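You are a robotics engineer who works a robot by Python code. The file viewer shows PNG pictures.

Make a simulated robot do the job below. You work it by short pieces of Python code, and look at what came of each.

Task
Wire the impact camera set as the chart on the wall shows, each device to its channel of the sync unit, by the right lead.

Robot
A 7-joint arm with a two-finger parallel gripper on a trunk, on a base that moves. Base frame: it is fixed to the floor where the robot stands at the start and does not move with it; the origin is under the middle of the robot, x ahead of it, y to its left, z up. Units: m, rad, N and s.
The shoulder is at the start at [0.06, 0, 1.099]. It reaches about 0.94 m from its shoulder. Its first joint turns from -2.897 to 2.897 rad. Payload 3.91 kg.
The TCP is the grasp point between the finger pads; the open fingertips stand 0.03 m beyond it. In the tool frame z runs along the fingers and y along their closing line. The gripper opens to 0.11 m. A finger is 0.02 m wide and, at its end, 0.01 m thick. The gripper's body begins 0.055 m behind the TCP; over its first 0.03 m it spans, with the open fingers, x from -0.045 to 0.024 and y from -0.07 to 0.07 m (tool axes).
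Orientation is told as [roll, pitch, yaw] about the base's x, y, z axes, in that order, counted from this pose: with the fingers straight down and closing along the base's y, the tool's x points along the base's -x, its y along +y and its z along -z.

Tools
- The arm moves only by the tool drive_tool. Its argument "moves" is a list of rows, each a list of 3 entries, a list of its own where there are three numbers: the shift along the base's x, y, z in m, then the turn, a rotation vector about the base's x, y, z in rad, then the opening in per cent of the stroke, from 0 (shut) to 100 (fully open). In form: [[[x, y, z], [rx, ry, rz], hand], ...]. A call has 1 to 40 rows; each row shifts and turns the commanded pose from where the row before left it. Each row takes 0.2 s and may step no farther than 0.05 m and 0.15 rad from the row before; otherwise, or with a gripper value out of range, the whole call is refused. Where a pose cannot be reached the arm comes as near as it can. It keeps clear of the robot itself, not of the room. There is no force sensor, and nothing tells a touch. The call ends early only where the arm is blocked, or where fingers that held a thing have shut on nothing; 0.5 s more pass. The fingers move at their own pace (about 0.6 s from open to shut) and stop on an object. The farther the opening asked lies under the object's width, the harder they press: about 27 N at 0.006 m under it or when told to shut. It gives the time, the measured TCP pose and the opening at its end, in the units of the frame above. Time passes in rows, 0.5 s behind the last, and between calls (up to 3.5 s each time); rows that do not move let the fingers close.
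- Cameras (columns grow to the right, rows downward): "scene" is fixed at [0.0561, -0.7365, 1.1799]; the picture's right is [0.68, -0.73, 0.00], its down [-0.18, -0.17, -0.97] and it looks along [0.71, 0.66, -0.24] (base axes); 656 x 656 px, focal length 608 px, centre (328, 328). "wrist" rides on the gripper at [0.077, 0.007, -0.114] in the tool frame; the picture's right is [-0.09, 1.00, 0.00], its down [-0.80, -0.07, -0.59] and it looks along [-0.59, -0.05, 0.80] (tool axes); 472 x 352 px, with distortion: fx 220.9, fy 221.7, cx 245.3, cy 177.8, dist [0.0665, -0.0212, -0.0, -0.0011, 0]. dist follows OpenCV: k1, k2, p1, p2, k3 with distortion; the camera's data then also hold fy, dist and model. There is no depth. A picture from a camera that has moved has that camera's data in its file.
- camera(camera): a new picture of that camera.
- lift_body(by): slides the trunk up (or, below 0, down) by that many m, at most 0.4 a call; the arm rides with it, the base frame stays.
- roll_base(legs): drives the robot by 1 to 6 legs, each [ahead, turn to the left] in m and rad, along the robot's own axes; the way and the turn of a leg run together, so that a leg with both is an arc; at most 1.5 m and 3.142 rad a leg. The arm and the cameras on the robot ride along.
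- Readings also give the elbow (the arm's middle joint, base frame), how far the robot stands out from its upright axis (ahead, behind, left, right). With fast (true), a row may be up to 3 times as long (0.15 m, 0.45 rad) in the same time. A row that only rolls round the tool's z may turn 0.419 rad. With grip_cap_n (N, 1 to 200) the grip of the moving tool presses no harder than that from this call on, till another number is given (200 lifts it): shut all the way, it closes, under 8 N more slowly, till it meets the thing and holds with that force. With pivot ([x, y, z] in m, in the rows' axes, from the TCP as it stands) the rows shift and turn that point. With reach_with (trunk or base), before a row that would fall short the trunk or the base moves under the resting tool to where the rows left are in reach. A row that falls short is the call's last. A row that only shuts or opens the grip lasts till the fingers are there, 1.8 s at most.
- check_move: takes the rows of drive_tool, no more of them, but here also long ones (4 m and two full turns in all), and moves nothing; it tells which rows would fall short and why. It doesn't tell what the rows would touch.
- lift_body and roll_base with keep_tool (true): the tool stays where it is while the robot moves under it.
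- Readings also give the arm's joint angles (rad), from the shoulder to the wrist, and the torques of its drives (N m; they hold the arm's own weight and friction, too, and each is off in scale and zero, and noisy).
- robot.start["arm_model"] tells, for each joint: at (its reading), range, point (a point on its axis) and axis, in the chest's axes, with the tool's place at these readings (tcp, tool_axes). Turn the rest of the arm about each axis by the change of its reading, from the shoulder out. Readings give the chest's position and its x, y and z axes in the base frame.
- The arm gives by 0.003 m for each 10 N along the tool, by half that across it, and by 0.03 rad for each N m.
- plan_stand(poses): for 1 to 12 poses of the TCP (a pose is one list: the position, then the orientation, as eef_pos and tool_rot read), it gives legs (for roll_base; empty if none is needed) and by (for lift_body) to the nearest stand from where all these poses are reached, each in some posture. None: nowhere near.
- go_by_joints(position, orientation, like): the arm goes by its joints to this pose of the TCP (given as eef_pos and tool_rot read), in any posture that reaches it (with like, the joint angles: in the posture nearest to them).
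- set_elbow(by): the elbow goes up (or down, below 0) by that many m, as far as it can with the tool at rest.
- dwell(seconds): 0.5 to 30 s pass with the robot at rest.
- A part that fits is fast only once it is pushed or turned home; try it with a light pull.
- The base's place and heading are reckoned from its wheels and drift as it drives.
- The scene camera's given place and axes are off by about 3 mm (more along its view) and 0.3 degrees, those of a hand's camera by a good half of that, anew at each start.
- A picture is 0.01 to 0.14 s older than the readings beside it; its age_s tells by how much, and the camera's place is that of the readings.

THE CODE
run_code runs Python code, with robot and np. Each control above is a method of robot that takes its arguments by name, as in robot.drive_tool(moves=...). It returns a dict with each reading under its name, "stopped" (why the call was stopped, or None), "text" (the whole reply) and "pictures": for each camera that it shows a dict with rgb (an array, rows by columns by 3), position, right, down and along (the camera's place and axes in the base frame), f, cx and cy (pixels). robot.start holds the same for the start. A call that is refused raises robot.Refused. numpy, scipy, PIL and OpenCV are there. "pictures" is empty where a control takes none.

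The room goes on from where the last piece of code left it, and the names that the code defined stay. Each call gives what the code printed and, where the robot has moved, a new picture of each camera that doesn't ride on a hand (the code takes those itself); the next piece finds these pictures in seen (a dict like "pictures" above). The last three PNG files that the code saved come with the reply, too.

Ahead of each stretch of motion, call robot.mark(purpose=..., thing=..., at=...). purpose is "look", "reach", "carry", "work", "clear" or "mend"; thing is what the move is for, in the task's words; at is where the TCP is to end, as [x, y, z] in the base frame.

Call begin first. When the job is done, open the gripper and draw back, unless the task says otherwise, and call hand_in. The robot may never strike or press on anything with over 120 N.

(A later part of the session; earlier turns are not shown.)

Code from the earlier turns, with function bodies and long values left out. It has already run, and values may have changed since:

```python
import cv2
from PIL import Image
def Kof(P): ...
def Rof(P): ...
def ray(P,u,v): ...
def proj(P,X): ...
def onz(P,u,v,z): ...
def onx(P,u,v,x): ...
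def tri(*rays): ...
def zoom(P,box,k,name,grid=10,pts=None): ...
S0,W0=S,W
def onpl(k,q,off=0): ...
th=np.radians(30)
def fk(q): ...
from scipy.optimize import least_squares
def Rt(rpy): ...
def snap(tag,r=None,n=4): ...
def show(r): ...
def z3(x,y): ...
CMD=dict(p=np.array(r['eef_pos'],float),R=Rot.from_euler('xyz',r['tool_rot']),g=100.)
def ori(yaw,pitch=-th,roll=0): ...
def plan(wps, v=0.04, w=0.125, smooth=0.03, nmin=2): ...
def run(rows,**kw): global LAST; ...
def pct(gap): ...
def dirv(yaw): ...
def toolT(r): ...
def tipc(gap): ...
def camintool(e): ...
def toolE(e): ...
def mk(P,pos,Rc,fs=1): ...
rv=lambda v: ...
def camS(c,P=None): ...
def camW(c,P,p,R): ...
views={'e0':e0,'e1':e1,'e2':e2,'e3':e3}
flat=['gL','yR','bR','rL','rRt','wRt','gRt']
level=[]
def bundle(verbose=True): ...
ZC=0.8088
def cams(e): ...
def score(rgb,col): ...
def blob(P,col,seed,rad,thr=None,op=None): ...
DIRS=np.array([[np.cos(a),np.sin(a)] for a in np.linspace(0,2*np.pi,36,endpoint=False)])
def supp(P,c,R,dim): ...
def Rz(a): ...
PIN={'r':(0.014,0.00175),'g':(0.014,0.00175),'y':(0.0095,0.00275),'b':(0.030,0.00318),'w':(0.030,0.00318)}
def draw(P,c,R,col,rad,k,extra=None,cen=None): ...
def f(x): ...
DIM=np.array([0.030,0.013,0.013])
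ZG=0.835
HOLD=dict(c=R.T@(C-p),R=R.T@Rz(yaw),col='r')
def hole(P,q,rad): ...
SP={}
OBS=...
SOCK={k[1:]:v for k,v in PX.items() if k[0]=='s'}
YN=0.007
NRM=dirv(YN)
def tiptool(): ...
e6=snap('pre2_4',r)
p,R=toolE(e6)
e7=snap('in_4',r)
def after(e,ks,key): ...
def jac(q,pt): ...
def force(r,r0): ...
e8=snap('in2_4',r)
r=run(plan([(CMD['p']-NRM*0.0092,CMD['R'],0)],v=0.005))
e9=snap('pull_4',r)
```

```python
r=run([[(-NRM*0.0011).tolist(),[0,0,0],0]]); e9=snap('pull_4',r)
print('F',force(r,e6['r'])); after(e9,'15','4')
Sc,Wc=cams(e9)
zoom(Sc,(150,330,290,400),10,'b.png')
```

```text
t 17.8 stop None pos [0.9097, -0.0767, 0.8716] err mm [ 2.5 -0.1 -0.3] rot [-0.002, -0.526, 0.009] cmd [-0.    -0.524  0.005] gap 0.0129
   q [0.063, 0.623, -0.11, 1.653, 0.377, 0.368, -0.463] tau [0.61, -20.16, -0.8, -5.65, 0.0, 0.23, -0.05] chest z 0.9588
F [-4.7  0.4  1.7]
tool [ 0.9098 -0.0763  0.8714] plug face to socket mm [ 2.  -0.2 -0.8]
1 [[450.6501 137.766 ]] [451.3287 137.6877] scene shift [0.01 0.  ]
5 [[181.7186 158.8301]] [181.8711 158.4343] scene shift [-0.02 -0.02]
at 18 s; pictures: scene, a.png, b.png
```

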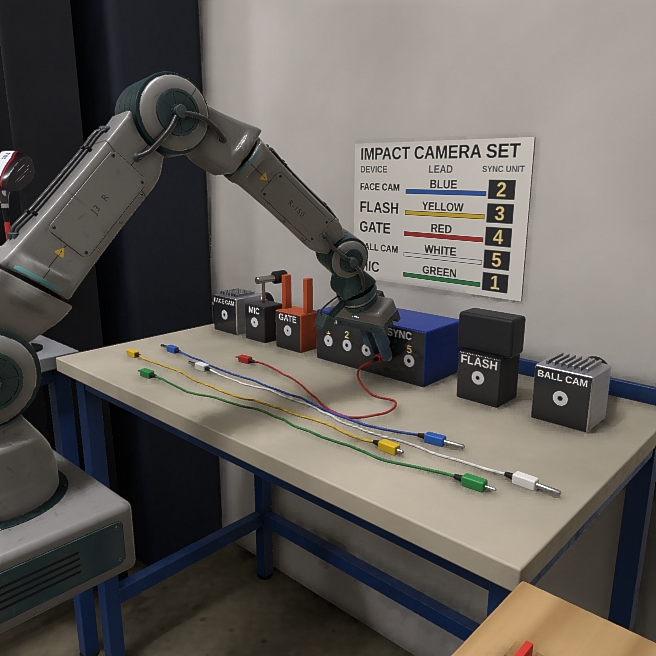

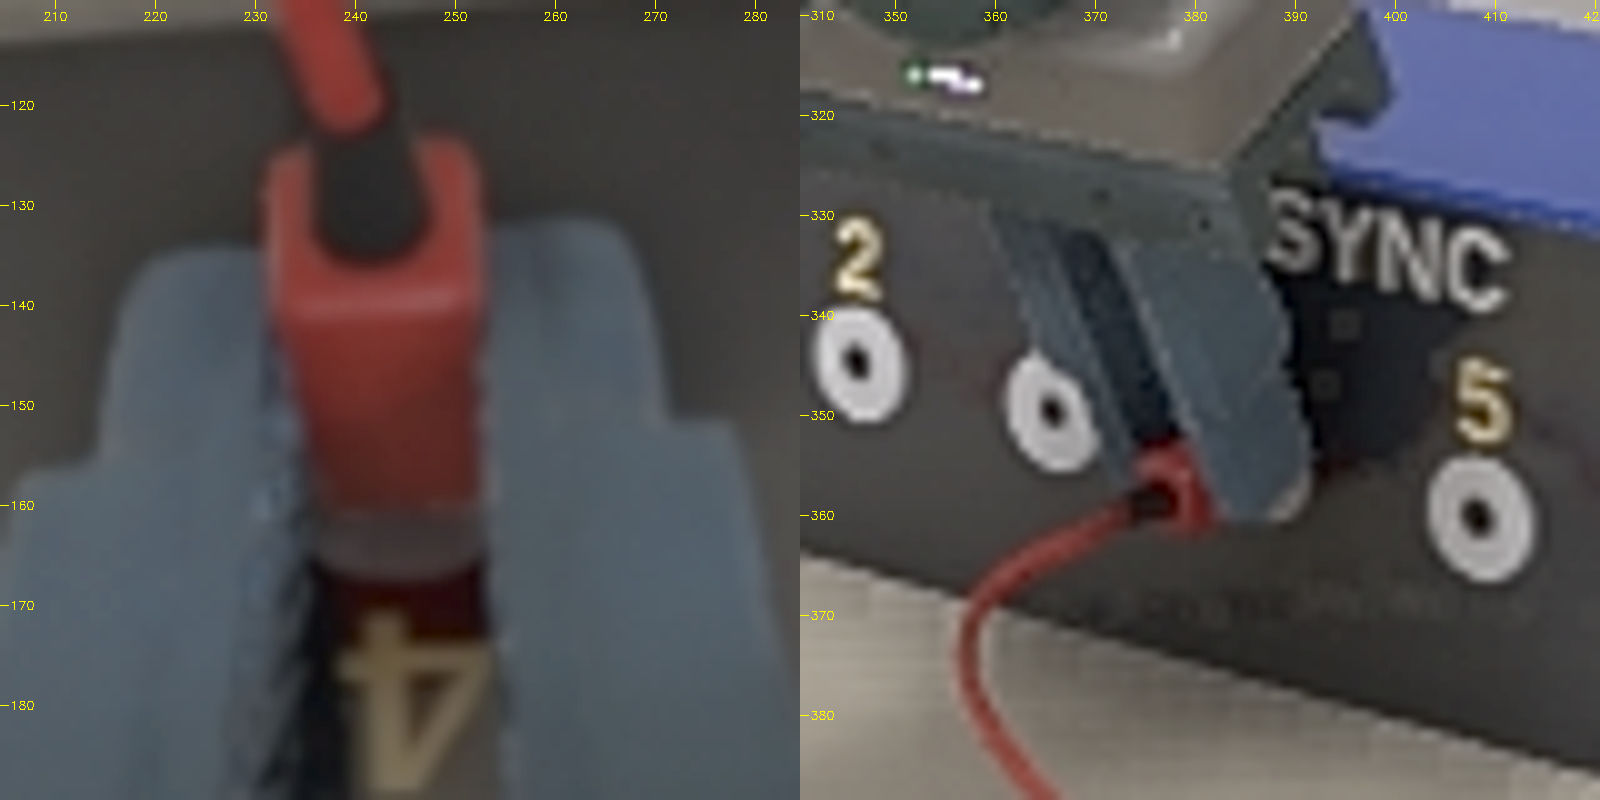

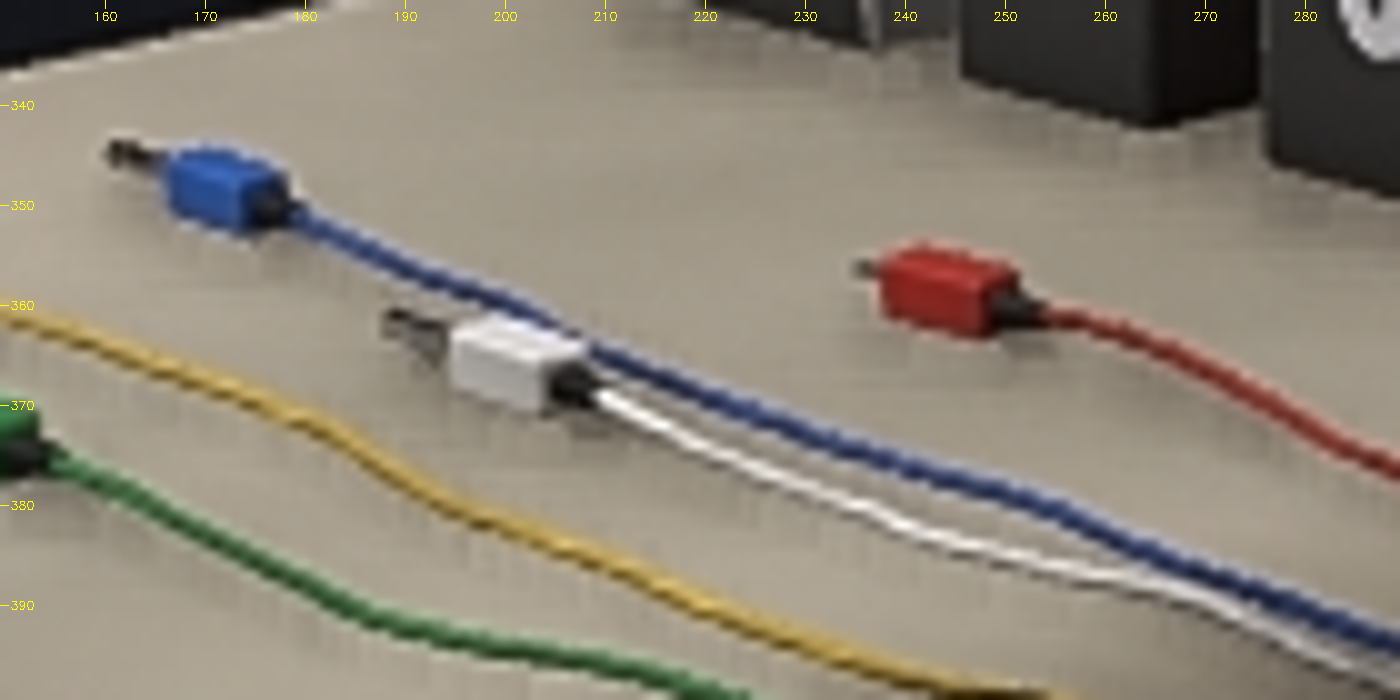

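```python
def plugS(Sc,t,c,b):
    T,C,B=[onz(Sc,*q,ZC) for q in(t,c,b)]; y=np.arctan2(*(T-B)[1::-1]); print('plug',C,np.degrees(y).round(1)); return C,y
def gpos(C,yaw):
    g=C-0.0125*dirv(yaw); g[2]=ZG; return g
def release_and_hover(C,yaw,old,new,via=None,gap=0.03):
    p=CMD['p'].copy(); up=p+[-0.03,0,0.04]
    robot.mark(purpose='clear',thing=old,at=up.tolist())
    run([[(NRM*0.0015).tolist(),[0,0,0],pct(gap)],[[0,0,0],[0,0,0],pct(gap)]])
    g=gpos(C,yaw); h=g-0.012*dirv(yaw)+[0,0,0.04]
    robot.mark(purpose='reach',thing=new,at=g.tolist())
    mid=(up+h)/2; mid[2]=0.915; mid[0]=min(mid[0],0.83)
    rows=plan([(up,CMD['R'],pct(gap)),(mid,ori(yaw*0.45),pct(gap)),(h,ori(yaw),pct(gap))],smooth=0.02)
    t=robot.check_move(moves=rows)['text']; print(len(rows),t)
    assert t.startswith('every row')
    return snap('hov '+new,run(rows))
def look(e,C,yaw,col,name='a.png'):
    Sc,Wc=cams(e); Image.fromarray(np.hstack([draw(Sc,C,Rz(yaw),col,20,20),draw(Wc,C,Rz(yaw),col,40,10)])).save(name)
def fitplug(e,C,yaw,col,useS=True):
    Sc,Wc=cams(e)
    hw=(blob(Wc,col,proj(Wc,C)[0],32,op=2)@DIRS.T).max(0)
    def f(x): return supp(Wc,np.r_[x[:2],ZC],Rz(x[2]),DIM)-hw+x[3]*100
    s=least_squares(f,np.r_[C[:2],yaw,0],x_scale=.001); C2=np.r_[s.x[:2],ZC]
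    print('fit',C2,np.degrees(s.x[2]).round(1),'bias',s.x[3]*100,'rms',s.fun.std(),'vs scene',(C2-C).round(4))
    print('tri',tri((Sc['position'],(C-Sc['position'])/np.linalg.norm(C-Sc['position'])),ray(Wc,*proj(Wc,C2)[0])))
    look(e,C2,s.x[2],col); return C2,s.x[2]
C,yaw=plugS(Sc,(235,356.2),(244.3,358.6),(254,361))
e10=release_and_hover(C,yaw,'red plug in channel 4','red lead, left plug')
C2,yaw2=fitplug(e10,C,yaw,'r')
Sc,Wc=cams(e10); Image.fromarray(np.hstack([draw(Sc,SOCK['4']-NRM*.015,Rz(YN),'r',20,20),zoom(Sc,(361,336,401,376),20,None)])).save('b.png')
zoom(Wc,(0,0,472,240),3,'c.png',20)
```

```text
plug [0.8141 0.1885 0.8088] 95.9
t 18.4 stop None pos [0.9096, -0.0758, 0.8707] err mm [ 0.9  0.8 -1.2] rot [-0.002, -0.528, 0.009] cmd [-0.    -0.524  0.005] gap 0.03
   q [0.065, 0.623, -0.106, 1.655, 0.379, 0.365, -0.464] tau [-0.24, -19.82, -1.02, -7.53, -0.04, -0.38, 0.05] chest z 0.9588
17 every row is in reach
t 22.2 stop None pos [0.818, 0.1649, 0.8736] err mm [ 1.4  0.8 -1.4] rot [0.004, -0.526, 1.673] cmd [ 0.    -0.524  1.673] gap 0.03
   q [0.243, 0.724, 0.529, 1.566, 0.236, 0.908, -1.656] tau [0.52, -19.83, 3.51, -6.81, 0.36, 0.16, -0.05] chest z 0.9587
fit [0.817  0.1905 0.8088] 94.9 bias -0.7453201679449428 rms 0.30704353385334643 vs scene [0.0029 0.002  0.    ]
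tri (array([0.8169, 0.1921, 0.8074]), [np.float64(4.315040894867608e-05), np.float64(4.315040894865206e-05)])
at 22 s; pictures: scene, a.png, b.png, c.png
```

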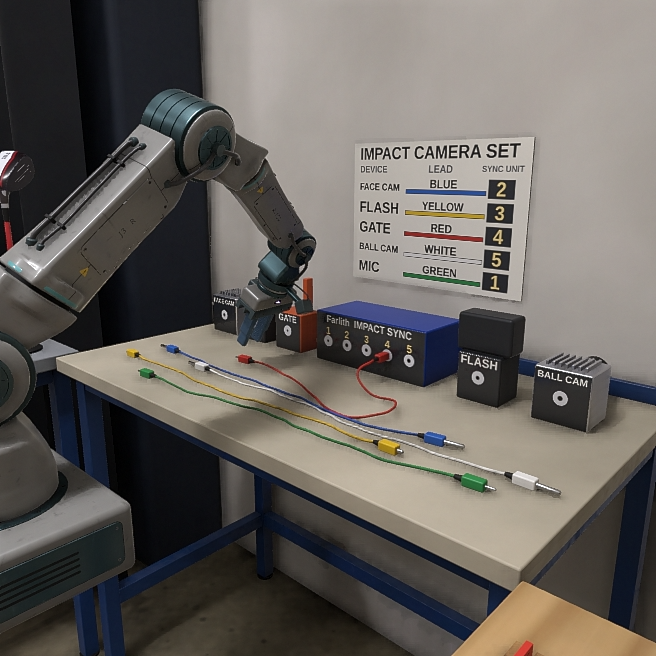

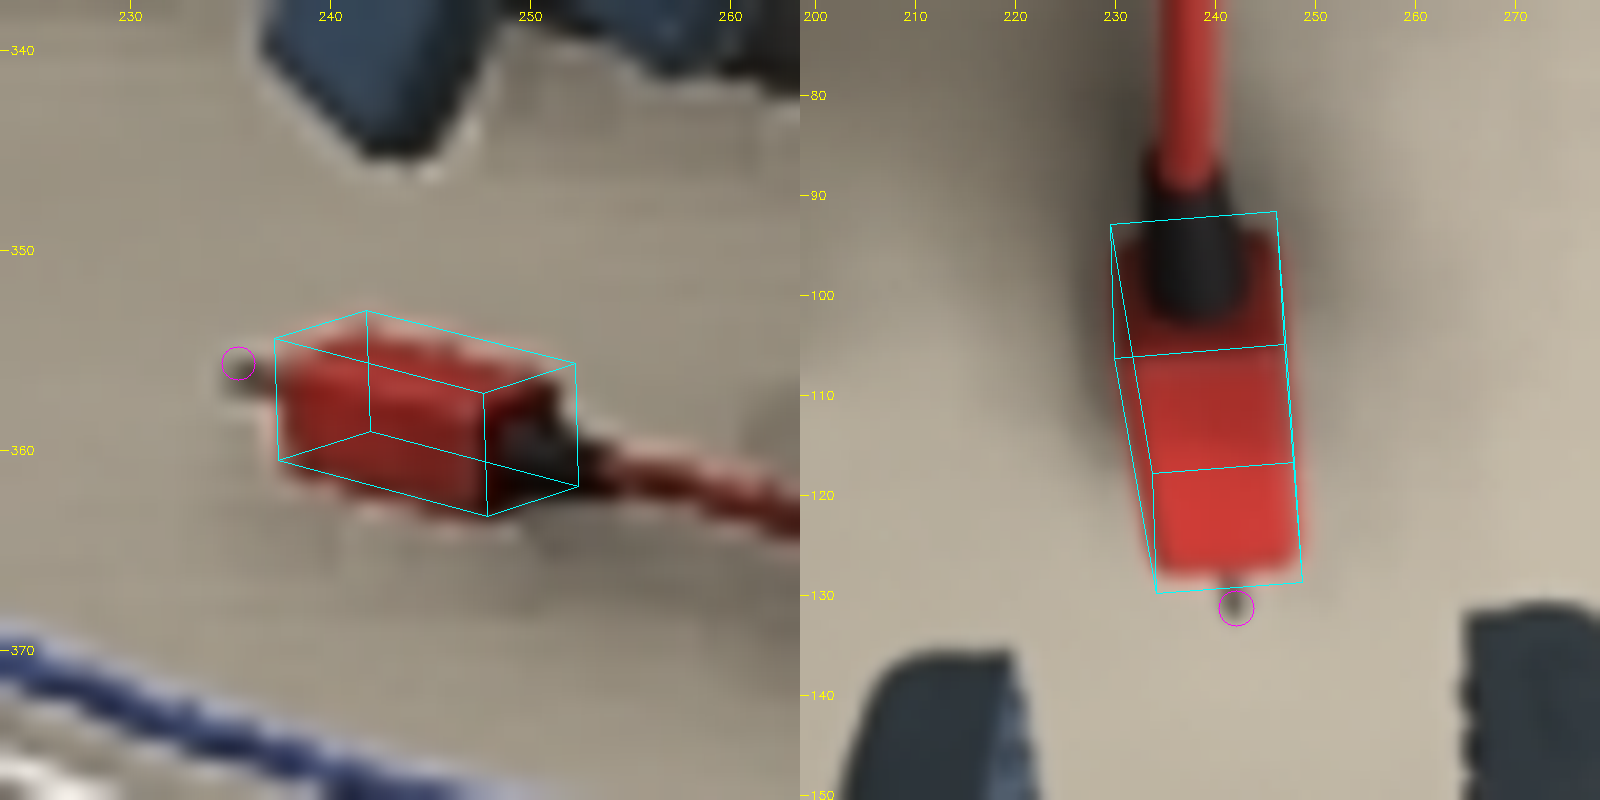

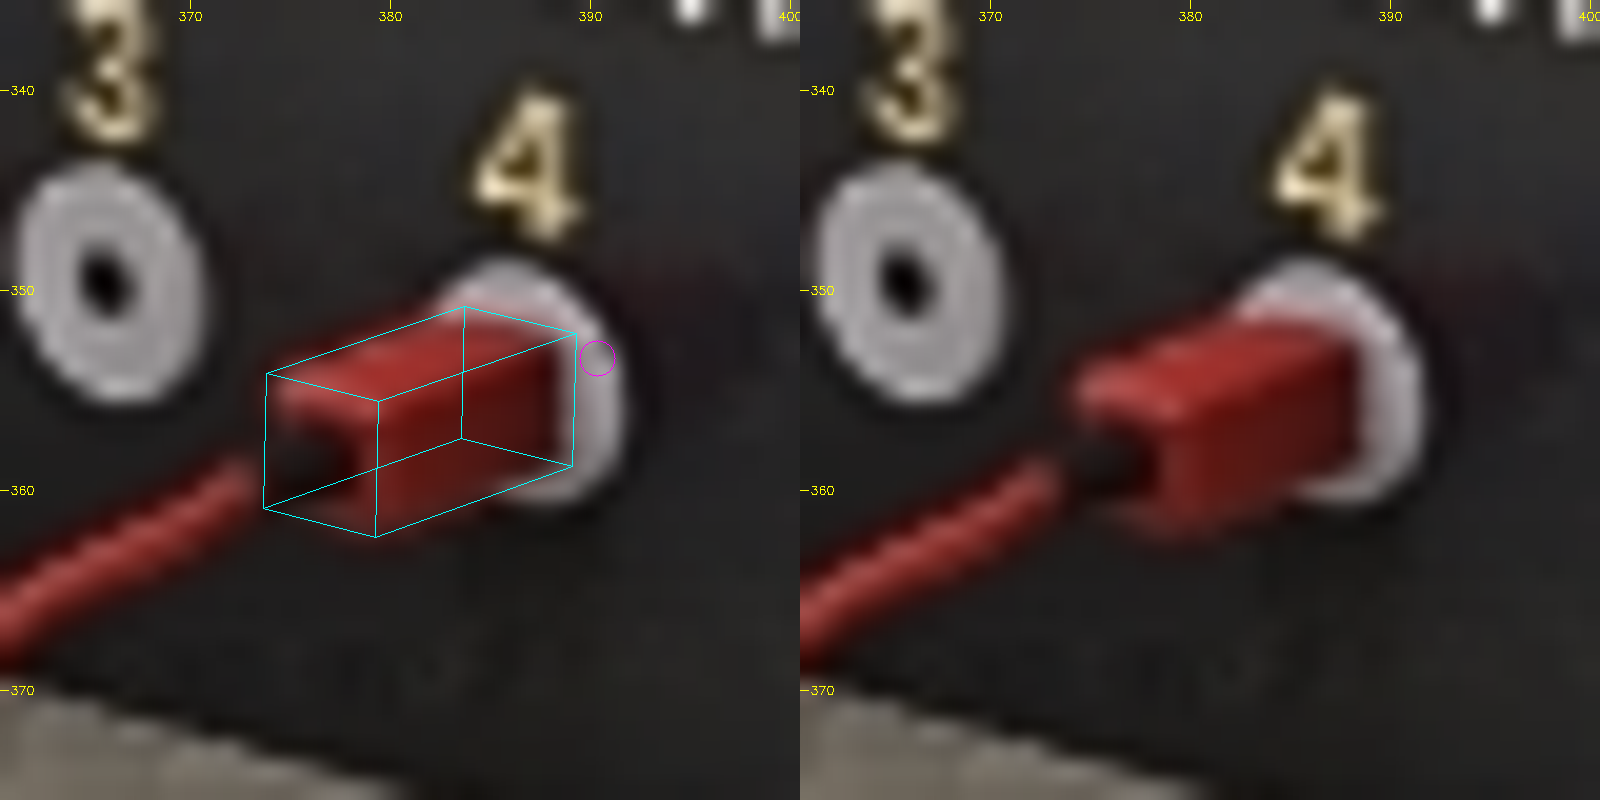

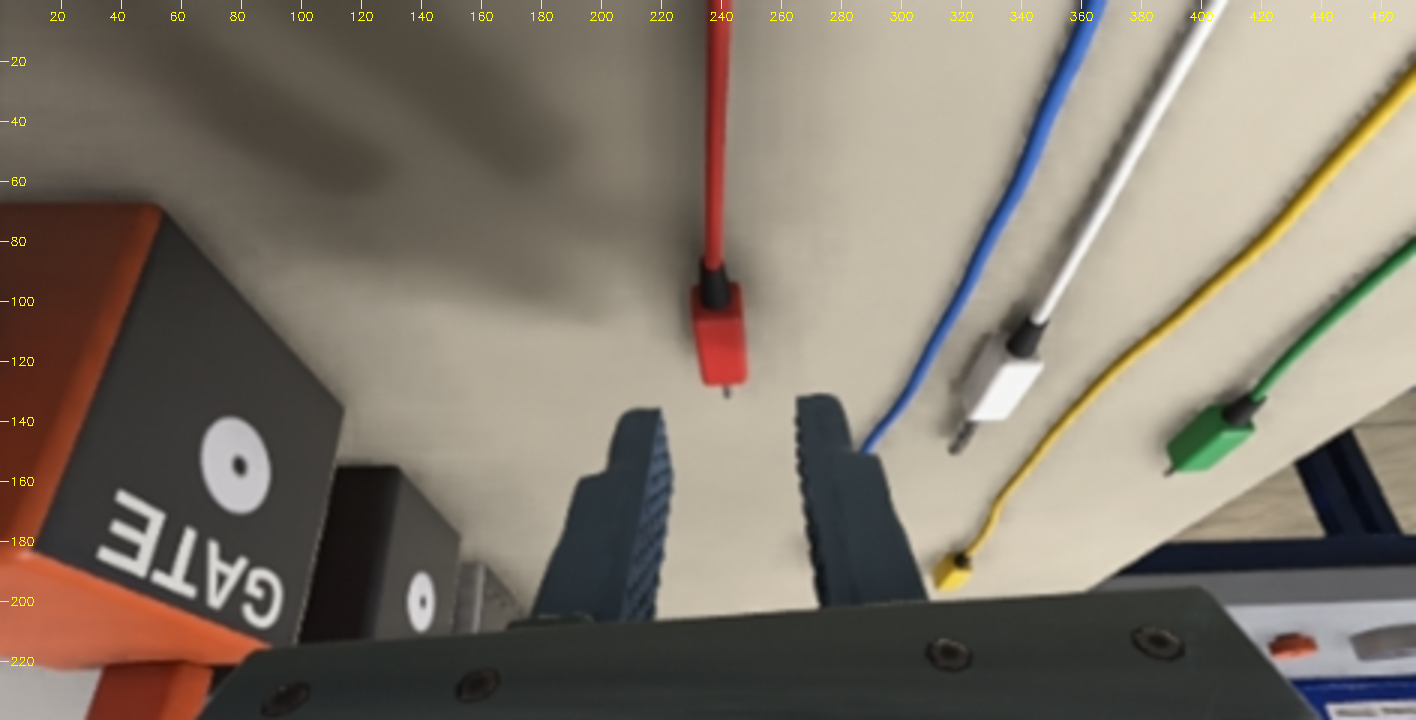

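```python
views['e10']=e10; views['e6']=e6
for k in '1235':
    OBS.append(('s'+k,'e6',hole(e6['W'],proj(cams(e6)[1],SOCK[k])[0],7)))
hg=hole(Wc,z3(240,466),5); hm=hole(Wc,z3(423,602),2.7); print(hg,hm)
OBS+=[('sgate','S',SP['gate']),('sgate','e10',hg),('smic','S',SP['mic']),('smic','e10',hm),
('rL2','S',(244.3,358.7)),('rL2','e10',proj(Wc,C2)[0]),('wL','S',(201.3,366)),('wL','e10',z3(1003,378)),('gL','e10',z3(1211,436)),('yL','S',(132.4,352.7)),('yL','e10',z3(952,572))]
level+=['sgate','smic']; flat+=['rL2','wL','yL']
CAL,PX,TT=bundle()
print(TT['e10'][0],toolE(e10)[0])
```

```text
[ 79.4203 154.8728] [140.541 200.205]
cost 11.960091521917883 n 75 c [ 0.0044  0.0037  0.0051  0.0033  0.0009  0.0036 -0.0002  0.0007  0.0019  0.0016 -0.001  -0.0031  0.0004  0.001  -0.0003  0.0017 -0.0003] 
sd [0.0016 0.0017 0.0022 0.0014 0.0015 0.0013 0.0005 0.0004 0.001  0.0021 0.0018 0.0014 0.0019 0.0032 0.0008 0.0004 0.0002]
[ 0.4  0.2 -0.1  0.2  0.4  0.4 -0.3 -0.2  0.7 -0.1  0.2  0.2  0.4 -0.2 -0.3  0.  -0.2  0.2 -0.9  0.1 -0.1  0.7 -0.6 -0.1  0.5 -0.2 -0.3  0.4  0.2  0.2  0.4
 -0.2 -0.2 -0.3  0.2  0.1 -0.  -0.1 -0.  -0.  -0.   0.  -0.1 -0.  -0.4 -0.  -0.   0.  -0.   0.  -0.1 -0.   0.  -0.1 -0.1  0.   0.1 -0.  -0.  -0.1  0.2 -0.
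 -0.2 -0.  -0.1  0.  -0.1  0.1  0.3  0.1 -0.5  0.2 -0.1 -0.1 -0.2  0.2 -0.1 -0.   0.3 -0.2  0.1  0.1 -0.   0.1 -0.  -0.   0.3  0.8 -0.  -0.6  0.1 -0.2  0.7
  0.1 -0.4  0.1  0.6 -0.8 -1.  -0.2  0.2 -0.3  0.3 -0.2  0.4  0.9 -0.4 -0.3 -0.6 -0.3 -0.2  0.   0.3 -0.4]
bR [ 0.7553 -0.3062  0.808 ] [0.0011 0.0008 0.0009]
corner [ 0.569  -0.5244  0.7993] [0.001  0.0009 0.0012]
gL [0.6318 0.2565 0.8077] [0.0009 0.001  0.0009]
gRt [ 0.6831 -0.4366  0.808 ] [0.0007 0.0007 0.0009]
rL [0.8011 0.1892 0.8079] [0.0015 0.0018 0.0009]
rL2 [0.8167 0.192  0.8079] [0.0006 0.001  0.0009]
rRt [ 0.7874 -0.5063  0.808 ] [0.0006 0.0008 0.0009]
s1 [0.9371 0.0727 0.8452] [0.0016 0.0014 0.0009]
s2 [0.9374 0.023  0.8452] [0.0015 0.001  0.0009]
s3 [ 0.9374 -0.0268  0.8452] [0.0013 0.0006 0.0009]
s4 [ 0.9377 -0.0766  0.8452] [0.0012 0.0005 0.0009]
s5 [ 0.9376 -0.1264  0.8452] [0.001  0.0005 0.0009]
sflash [ 0.9381 -0.266   0.8452] [0.0009 0.0007 0.0009]
sgate [0.9359 0.1919 0.8453] [0.0013 0.0015 0.0009]
smic [0.936  0.3011 0.8453] [0.0014 0.0023 0.0009]
wL [0.727  0.2147 0.808 ] [0.0007 0.001  0.0009]
wRt [ 0.7281 -0.4953  0.808 ] [0.0006 0.0008 0.0009]
yL [0.6833 0.3965 0.8079] [0.0009 0.0016 0.0009]
yR [ 0.6887 -0.2727  0.8081] [0.0008 0.0006 0.0009]
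[0.8173 0.165  0.8741] [0.8174 0.165  0.8737]
at 22 s; pictures: none, as the robot has not moved
```

```python
ZC=0.808; ZG=0.8345; YN=0.004; NRM=dirv(YN)
SOCK={k[1:]:v for k,v in PX.items() if k[0]=='s'}
Ct=camW(CAL,W0,np.zeros(3),np.eye(3))
def xface(y): return 0.9370-0.0038*y
for k in('face','ball'):
    X=onx(camS(CAL),*SP[k],0.937); SOCK[k]=onx(camS(CAL),*SP[k],xface(X[1])); print(k,SOCK[k])
def sync(e,gain=0.75):
    CMD['p']=CMD['p']+gain*(toolE(e)[0]-CMD['p'])
def grip(e,C,yaw,col,thing,gap=0.028):
    global HOLD
    sync(e); g=gpos(C,yaw)
    robot.mark(purpose='reach',thing=thing,at=g.tolist())
    G=CMD['g'] if abs(CMD['g']-pct(gap))<3 else pct(gap)
    r=run(plan([(g-0.002*dirv(yaw)+[0,0,0.018],ori(yaw),G),(g,ori(yaw),G)],v=0.02,smooth=0.012)+[[[0,0,0],[0,0,0],0]])
    e=snap('grip '+thing,r); p,R=toolE(e); c=R.T@(C-p); print('in tool',c); c[1]=0
    HOLD=dict(c=c,R=Rt([0,-th,0]).T,col=col,e=e)
    look(e,C,yaw,col,'g.png')
    assert 0.0115<r['finger_gap']<0.0142
    return e
def stagepos(key,back=0.008):
    Rn=Rt([0,-th,YN]); L,pr=PIN[HOLD['col']]
    return SOCK[key]-NRM*(back+pr)-Rn@tiptool()
def carry(key,vias,thing,v=0.035):
    s=stagepos(key); robot.mark(purpose='carry',thing=thing,at=s.tolist())
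    rows=plan([(a,ori(np.radians(b)),0) for a,b in vias]+[(s-NRM*0.015+[0,0,0.004],ori(YN),0),(s,ori(YN),0)],v=v,smooth=0.025)
    t=robot.check_move(moves=rows)['text']; print(len(rows),t); assert t.startswith('every row')
    e=snap('pre '+key,run(rows)); aim(e,key); return e
def aim(e,key):
    global DEL
    Sc,Wc=cams(e); p,R=toolE(e); L,pr=PIN[HOLD['col']]
    tip=p+R@(tiptool()+HOLD['R'][:,0]*pr); dist=(SOCK[key]-tip)@NRM
    pu=proj(Wc,SOCK[key])[0]; h=hole(Wc,pu,4.6 if pr<.002 else 6)
    H=onx(Wc,*h,SOCK[key][0]); DEL=H-tip-NRM*dist
    print('dist',round(dist,4),'pred px',pu,'hole px',h,'axis px',proj(Wc,tip+NRM*dist)[0],'tip px',proj(Ct,tiptool())[0]); print('corr by picture',DEL*1e3,'by model',(SOCK[key]-tip-NRM*dist)*1e3)
    a=draw(Wc,p+R@HOLD['c'],R@HOLD['R'],HOLD['col'],36,11,[h,proj(Wc,tip+NRM*dist)[0]],cen=p+R@(HOLD['c']+HOLD['R'][:,0]*.018))
    u=pu.astype(int); b=zoom(Wc,(u[0]-18,u[1]-20,u[0]+18,u[1]+16),22,None,5)
    Image.fromarray((255*(np.hstack([a,b])/255)**.8).astype(np.uint8)).save('a.png'); zoom(Wc,(0,0,472,240),3,'b.png',20)
    e['dist']=dist
eg=grip(e10,PX['rL2']-[0,0.0005,0],np.radians(95),'r','red lead, left plug')
p=CMD['p']
ep=carry('gate',[(p+[0,0,0.04],88),([0.845,0.185,0.885],35)],'red lead to the gate')
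```

```text
face [0.9354 0.4102 0.8457]
ball [ 0.9385 -0.4055  0.8451]
t 23.9 stop None pos [0.8175, 0.1793, 0.8334] err mm [-0.3  0.3 -1.1] rot [0.003, -0.524, 1.656] cmd [-0.    -0.524  1.658] gap 0.0129
   q [0.211, 0.789, 0.518, 1.583, 0.229, 0.813, -1.649] tau [0.1, -20.57, 3.37, -6.2, 0.36, 0.12, 0.01] chest z 0.9587
in tool [0.0022 0.0003 0.0282]
16 every row is in reach
t 27.6 stop None pos [0.888, 0.1912, 0.8704] err mm [ 1.2 -0.5 -0.5] rot [-0.004, -0.531, 0.007] cmd [ 0.    -0.524  0.004] gap 0.0129
   q [-0.698, 0.688, -0.494, 1.63, 0.307, 0.393, 0.122] tau [0.61, -20.33, -3.06, -6.69, -0.08, -0.63, 0.0] chest z 0.9587
dist 0.0066 pred px [247.5206 166.0521] hole px [249.8274 166.6256] axis px [246.8017 166.1398] tip px [246.0988 161.722 ]
corr by picture [-0.0025  2.5832  0.6704] by model [-0.0025  0.6241 -0.0331]
at 28 s; pictures: scene, g.png, a.png, b.png
```

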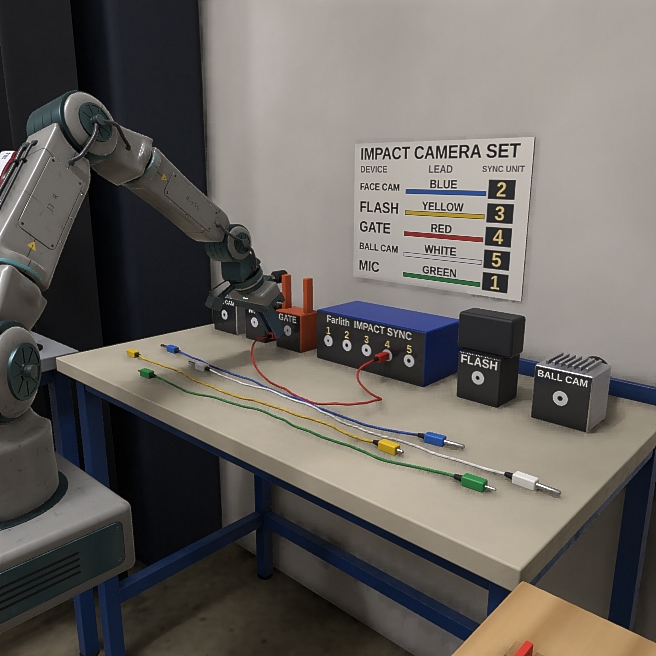

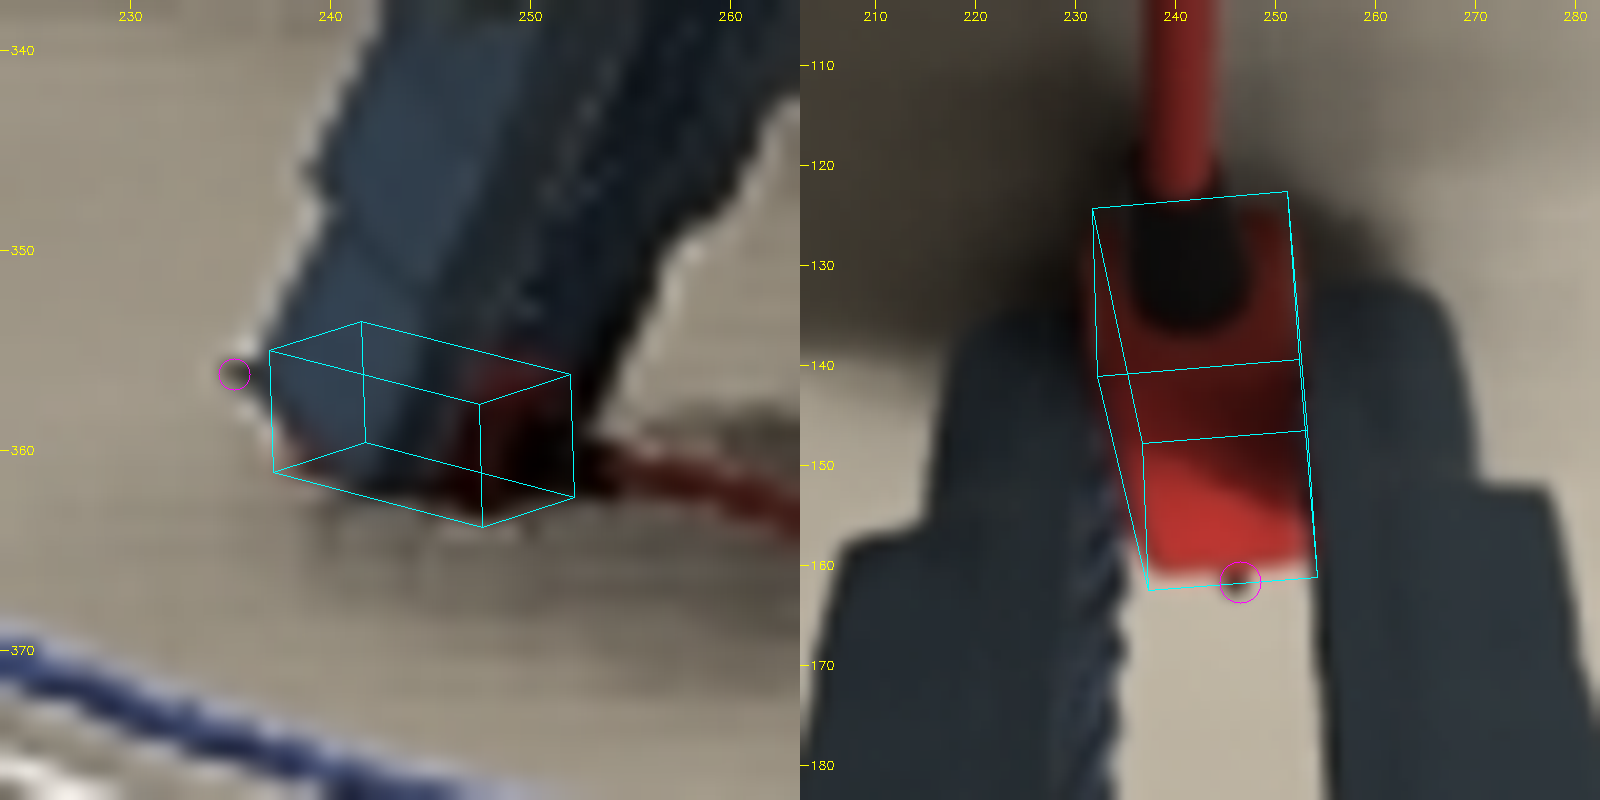

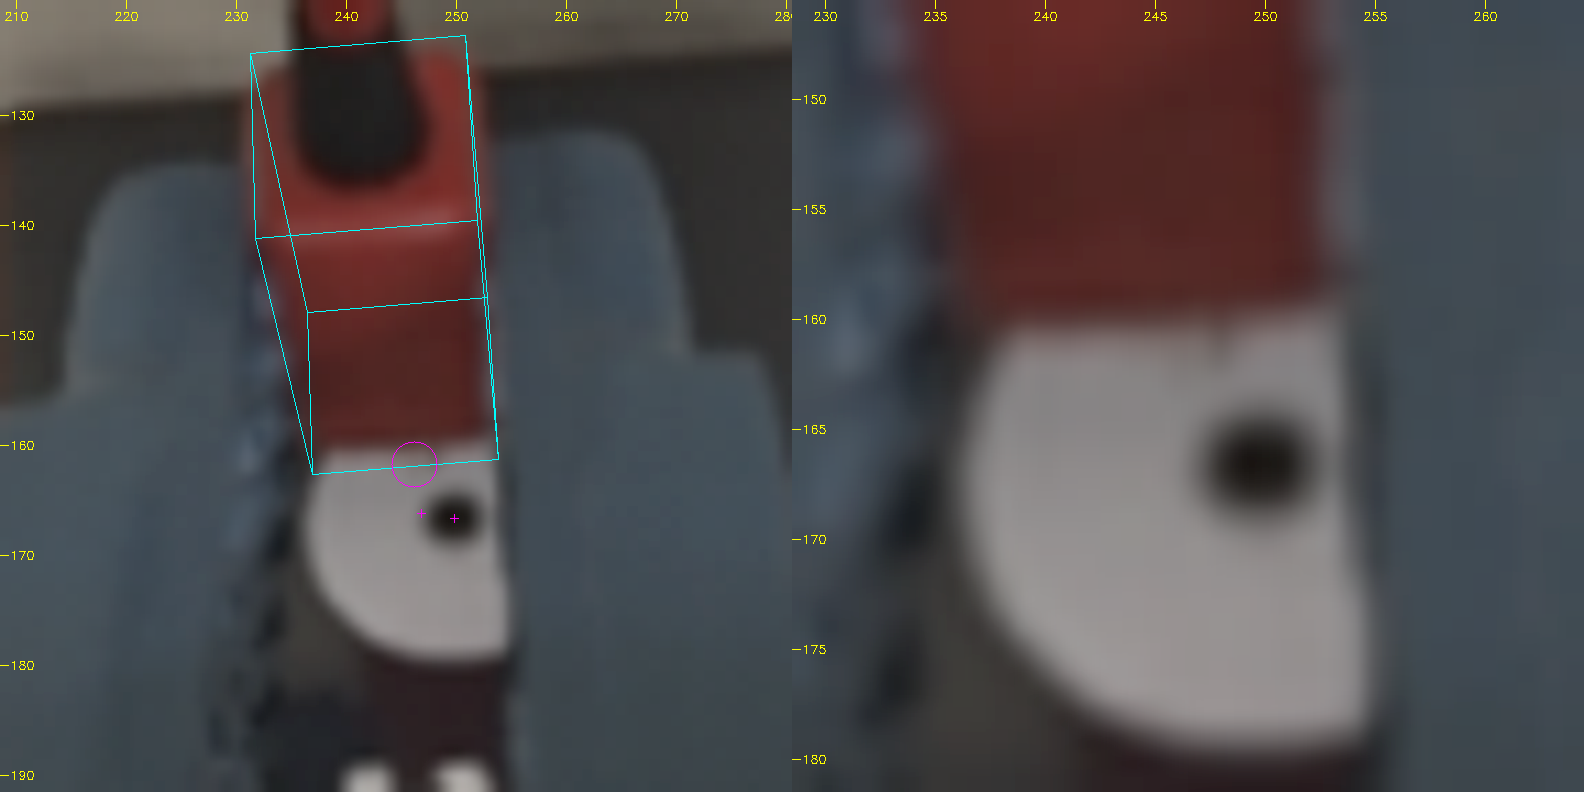

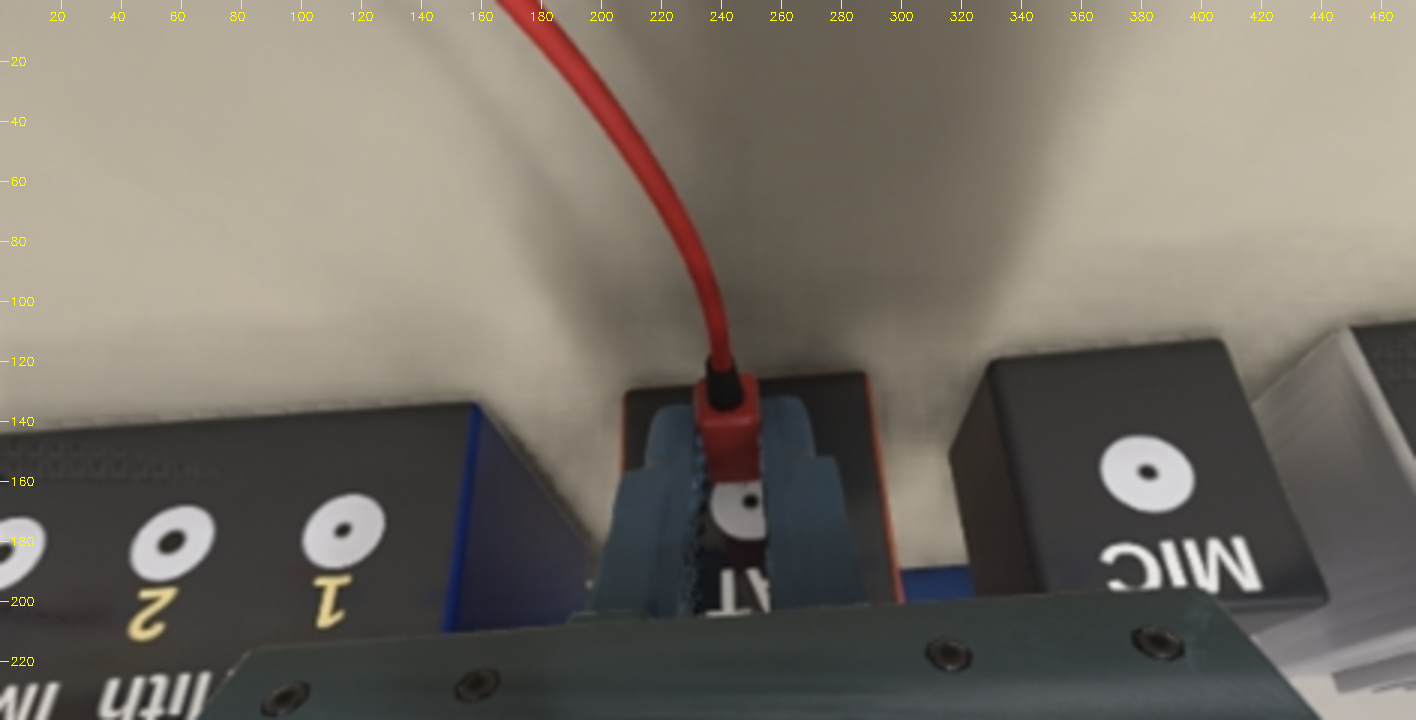

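```python
def addview(name,e,keys,own=None,verbose=False):
    global CAL,PX,TT,Ct
    Wc=cams(e)[1]; views[name]=e
    for k in keys:
        h=hole(Wc,proj(Wc,SOCK[k])[0],7); print(k,h,proj(Wc,SOCK[k])[0]); 
        if 's'+k not in level: OBS.append(('s'+k,'S',SP[k])); level.append('s'+k)
        OBS.append(('s'+k,name,h))
    if own:
        if 's'+own[0] not in level: OBS.append(('s'+own[0],'S',SP[own[0]])); level.append('s'+own[0])
        OBS.append(('s'+own[0],name,own[1]))
    CAL,PX,TT=bundle(verbose); SOCK.update({k[1:]:v for k,v in PX.items() if k[0]=='s'}); Ct=camW(CAL,W0,np.zeros(3),np.eye(3))
    print(SOCK)
def shift(e,box):
    x0,y0,x1,y1=box; a=cv2.cvtColor(REF[y0:y1,x0:x1],cv2.COLOR_RGB2GRAY).astype(np.float32); b=cv2.cvtColor(e['S']['rgb'][y0:y1,x0:x1],cv2.COLOR_RGB2GRAY).astype(np.float32)
    return np.round(cv2.phaseCorrelate(a,b)[0],2)
REF=S0['rgb']
def insert(ep,key,thing,dl=None,over=0.0025):
    dl=DEL if dl is None else np.array(dl); L,pr=PIN[HOLD['col']]; d=ep['dist']
    p=toolE(ep)[0]; robot.mark(purpose='work',thing=thing,at=(p+dl+NRM*(d+L)).tolist())
    z=[0,0,0]; rows=[[(dl*0.75+NRM*0.001).tolist(),z,0],[(dl*.25+NRM*0.0015).tolist(),z,0],[(NRM*0.0025).tolist(),z,0]]
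    rest=d+L+over-0.005; n=int(np.ceil(rest/0.0045)); w=np.r_[np.ones(n),0.5]; w/=w.sum()
    rows+=[[(NRM*rest*k).tolist(),z,0] for k in w]
    r=run(rows); e=snap('in '+key,r); e['F']=force(r,ep['r']); print('F',e['F']); after(e,[],key); zoom(e['W'],(0,0,472,240),3,'b.png',20); return e
addview('pg',ep,['1','2','mic'],('gate',(249.7,166.6)))
aim(ep,'gate')
ei=insert(ep,'gate','red plug into the gate')
```

```text
1 [113.8535 176.3038] [111.7731 176.1189]
2 [ 56.7594 180.2361] [ 54.8529 180.1585]
mic [382.1657 156.995 ] [379.8434 156.3496]
{'1': array([0.9379, 0.0735, 0.8449]), '2': array([0.938 , 0.0236, 0.8449]), '3': array([ 0.9379, -0.0265,  0.845 ]), '4': array([ 0.938 , -0.0765,  0.845 ]), '5': array([ 0.9379, -0.1264,  0.845 ]), 'flash': array([ 0.9381, -0.2661,  0.845 ]), 'gate': array([0.9373, 0.1934, 0.8449]), 'mic': array([0.9373, 0.3034, 0.845 ]), 'face': array([0.9354, 0.4102, 0.8457]), 'ball': array([ 0.9385, -0.4055,  0.8451])}
dist 0.0079 pred px [249.3294 166.2231] hole px [249.8346 166.6031] axis px [246.9157 166.8197] tip px [246.1069 161.7366]
corr by picture [-0.0085  2.5442 -0.0029] by model [-0.0085  2.1247 -0.402 ]
t 29.8 stop None pos [0.9065, 0.1934, 0.872] err mm [-4.7 -0.9  1.1] rot [-0.006, -0.52, 0.007] cmd [ 0.    -0.524  0.004] gap 0.0129
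   q [-0.665, 0.735, -0.482, 1.534, 0.309, 0.45, 0.12] tau [1.71, -19.63, -3.94, -9.74, -0.08, -1.93, -0.04] chest z 0.9587
F [ 6.9  0.8 -0. ]
tool [0.9066 0.1932 0.8716] plug face to socket mm [ 3.6  0.2 -1. ]
at 30 s; pictures: scene, a.png, b.png
```

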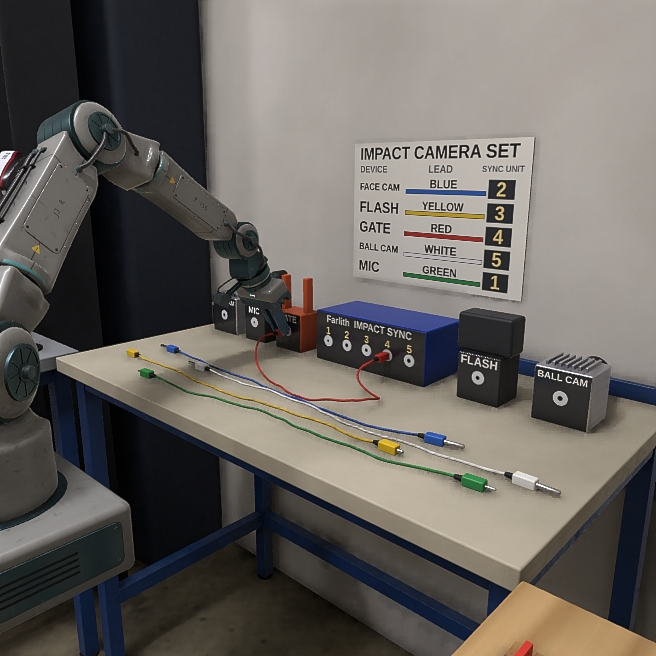

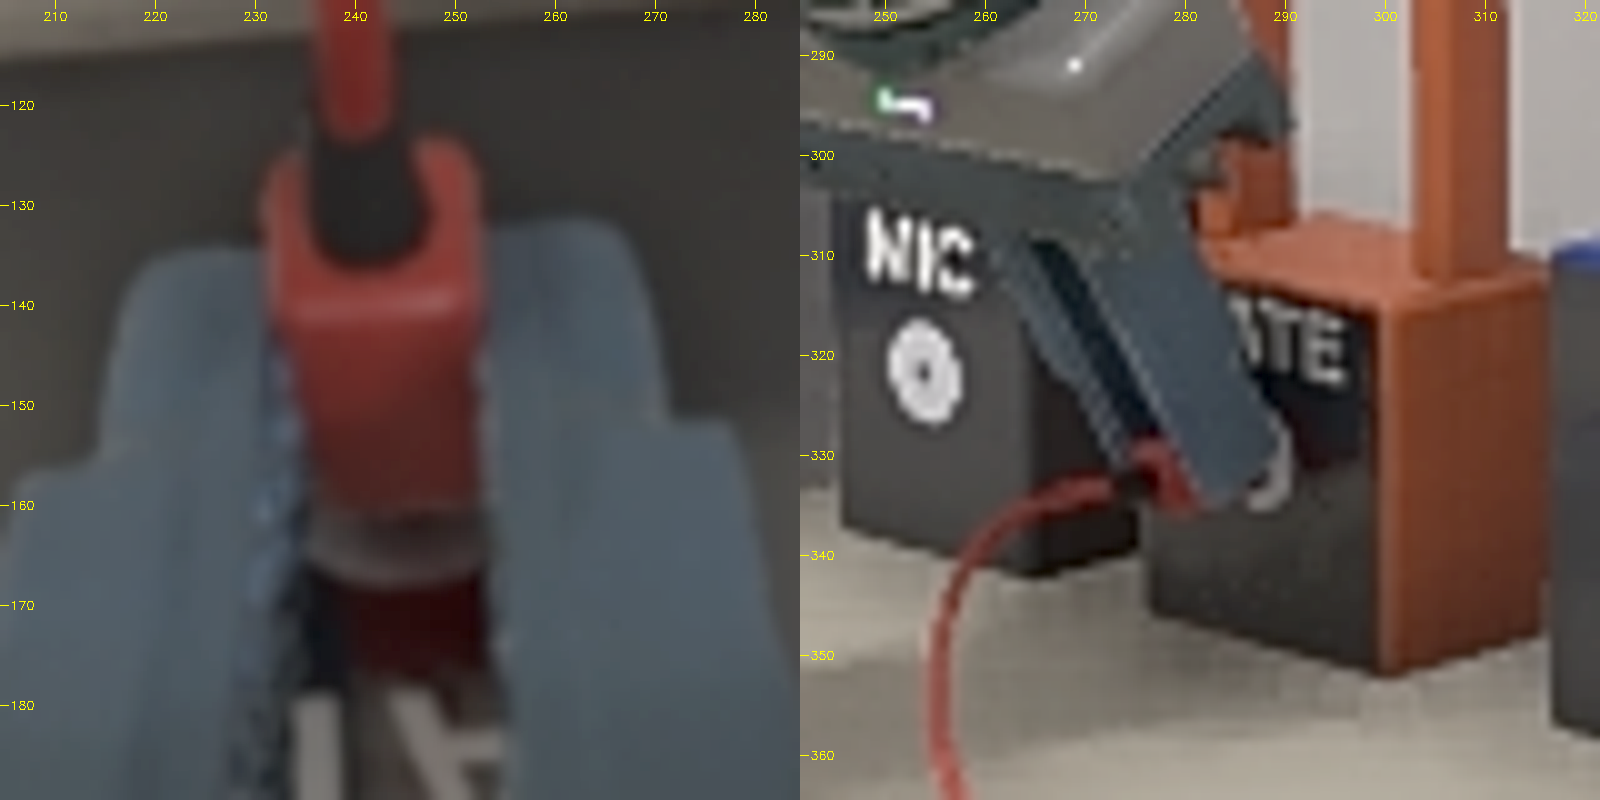

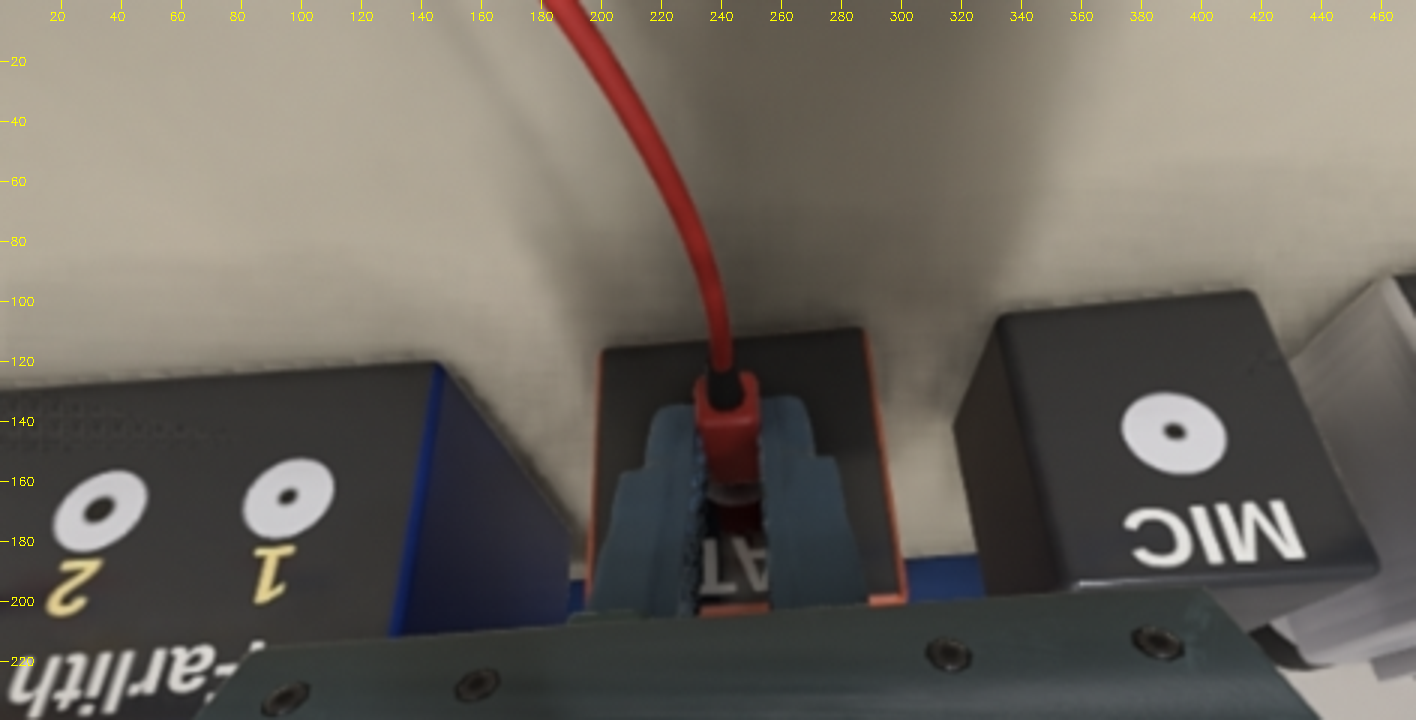

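```python
def press(ep,key,d):
    r=run(plan([(CMD['p']+NRM*d,CMD['R'],0)],v=0.003)); e=snap('in '+key,r); e['F']=force(r,ep['r']); print('F',e['F']); after(e,[],key); return e
ei=press(ep,'gate',0.0045)
print('gate shift',shift(ei,(296,270,318,355)))
```

```text
t 30.8 stop None pos [0.9089, 0.194, 0.8721] err mm [-6.8 -0.4  1.2] rot [-0.004, -0.514, 0.006] cmd [ 0.    -0.524  0.004] gap 0.0129
   q [-0.658, 0.742, -0.48, 1.518, 0.309, 0.464, 0.12] tau [2.24, -20.69, -5.43, -12.11, -0.23, -3.59, -0.01] chest z 0.9585
F [14.6  1.2  0.2]
tool [0.9088 0.1939 0.8715] plug face to socket mm [ 1.6 -0.6 -0.7]
gate shift [ 0.01 -0.02]
at 31 s; pictures: scene, a.png
```

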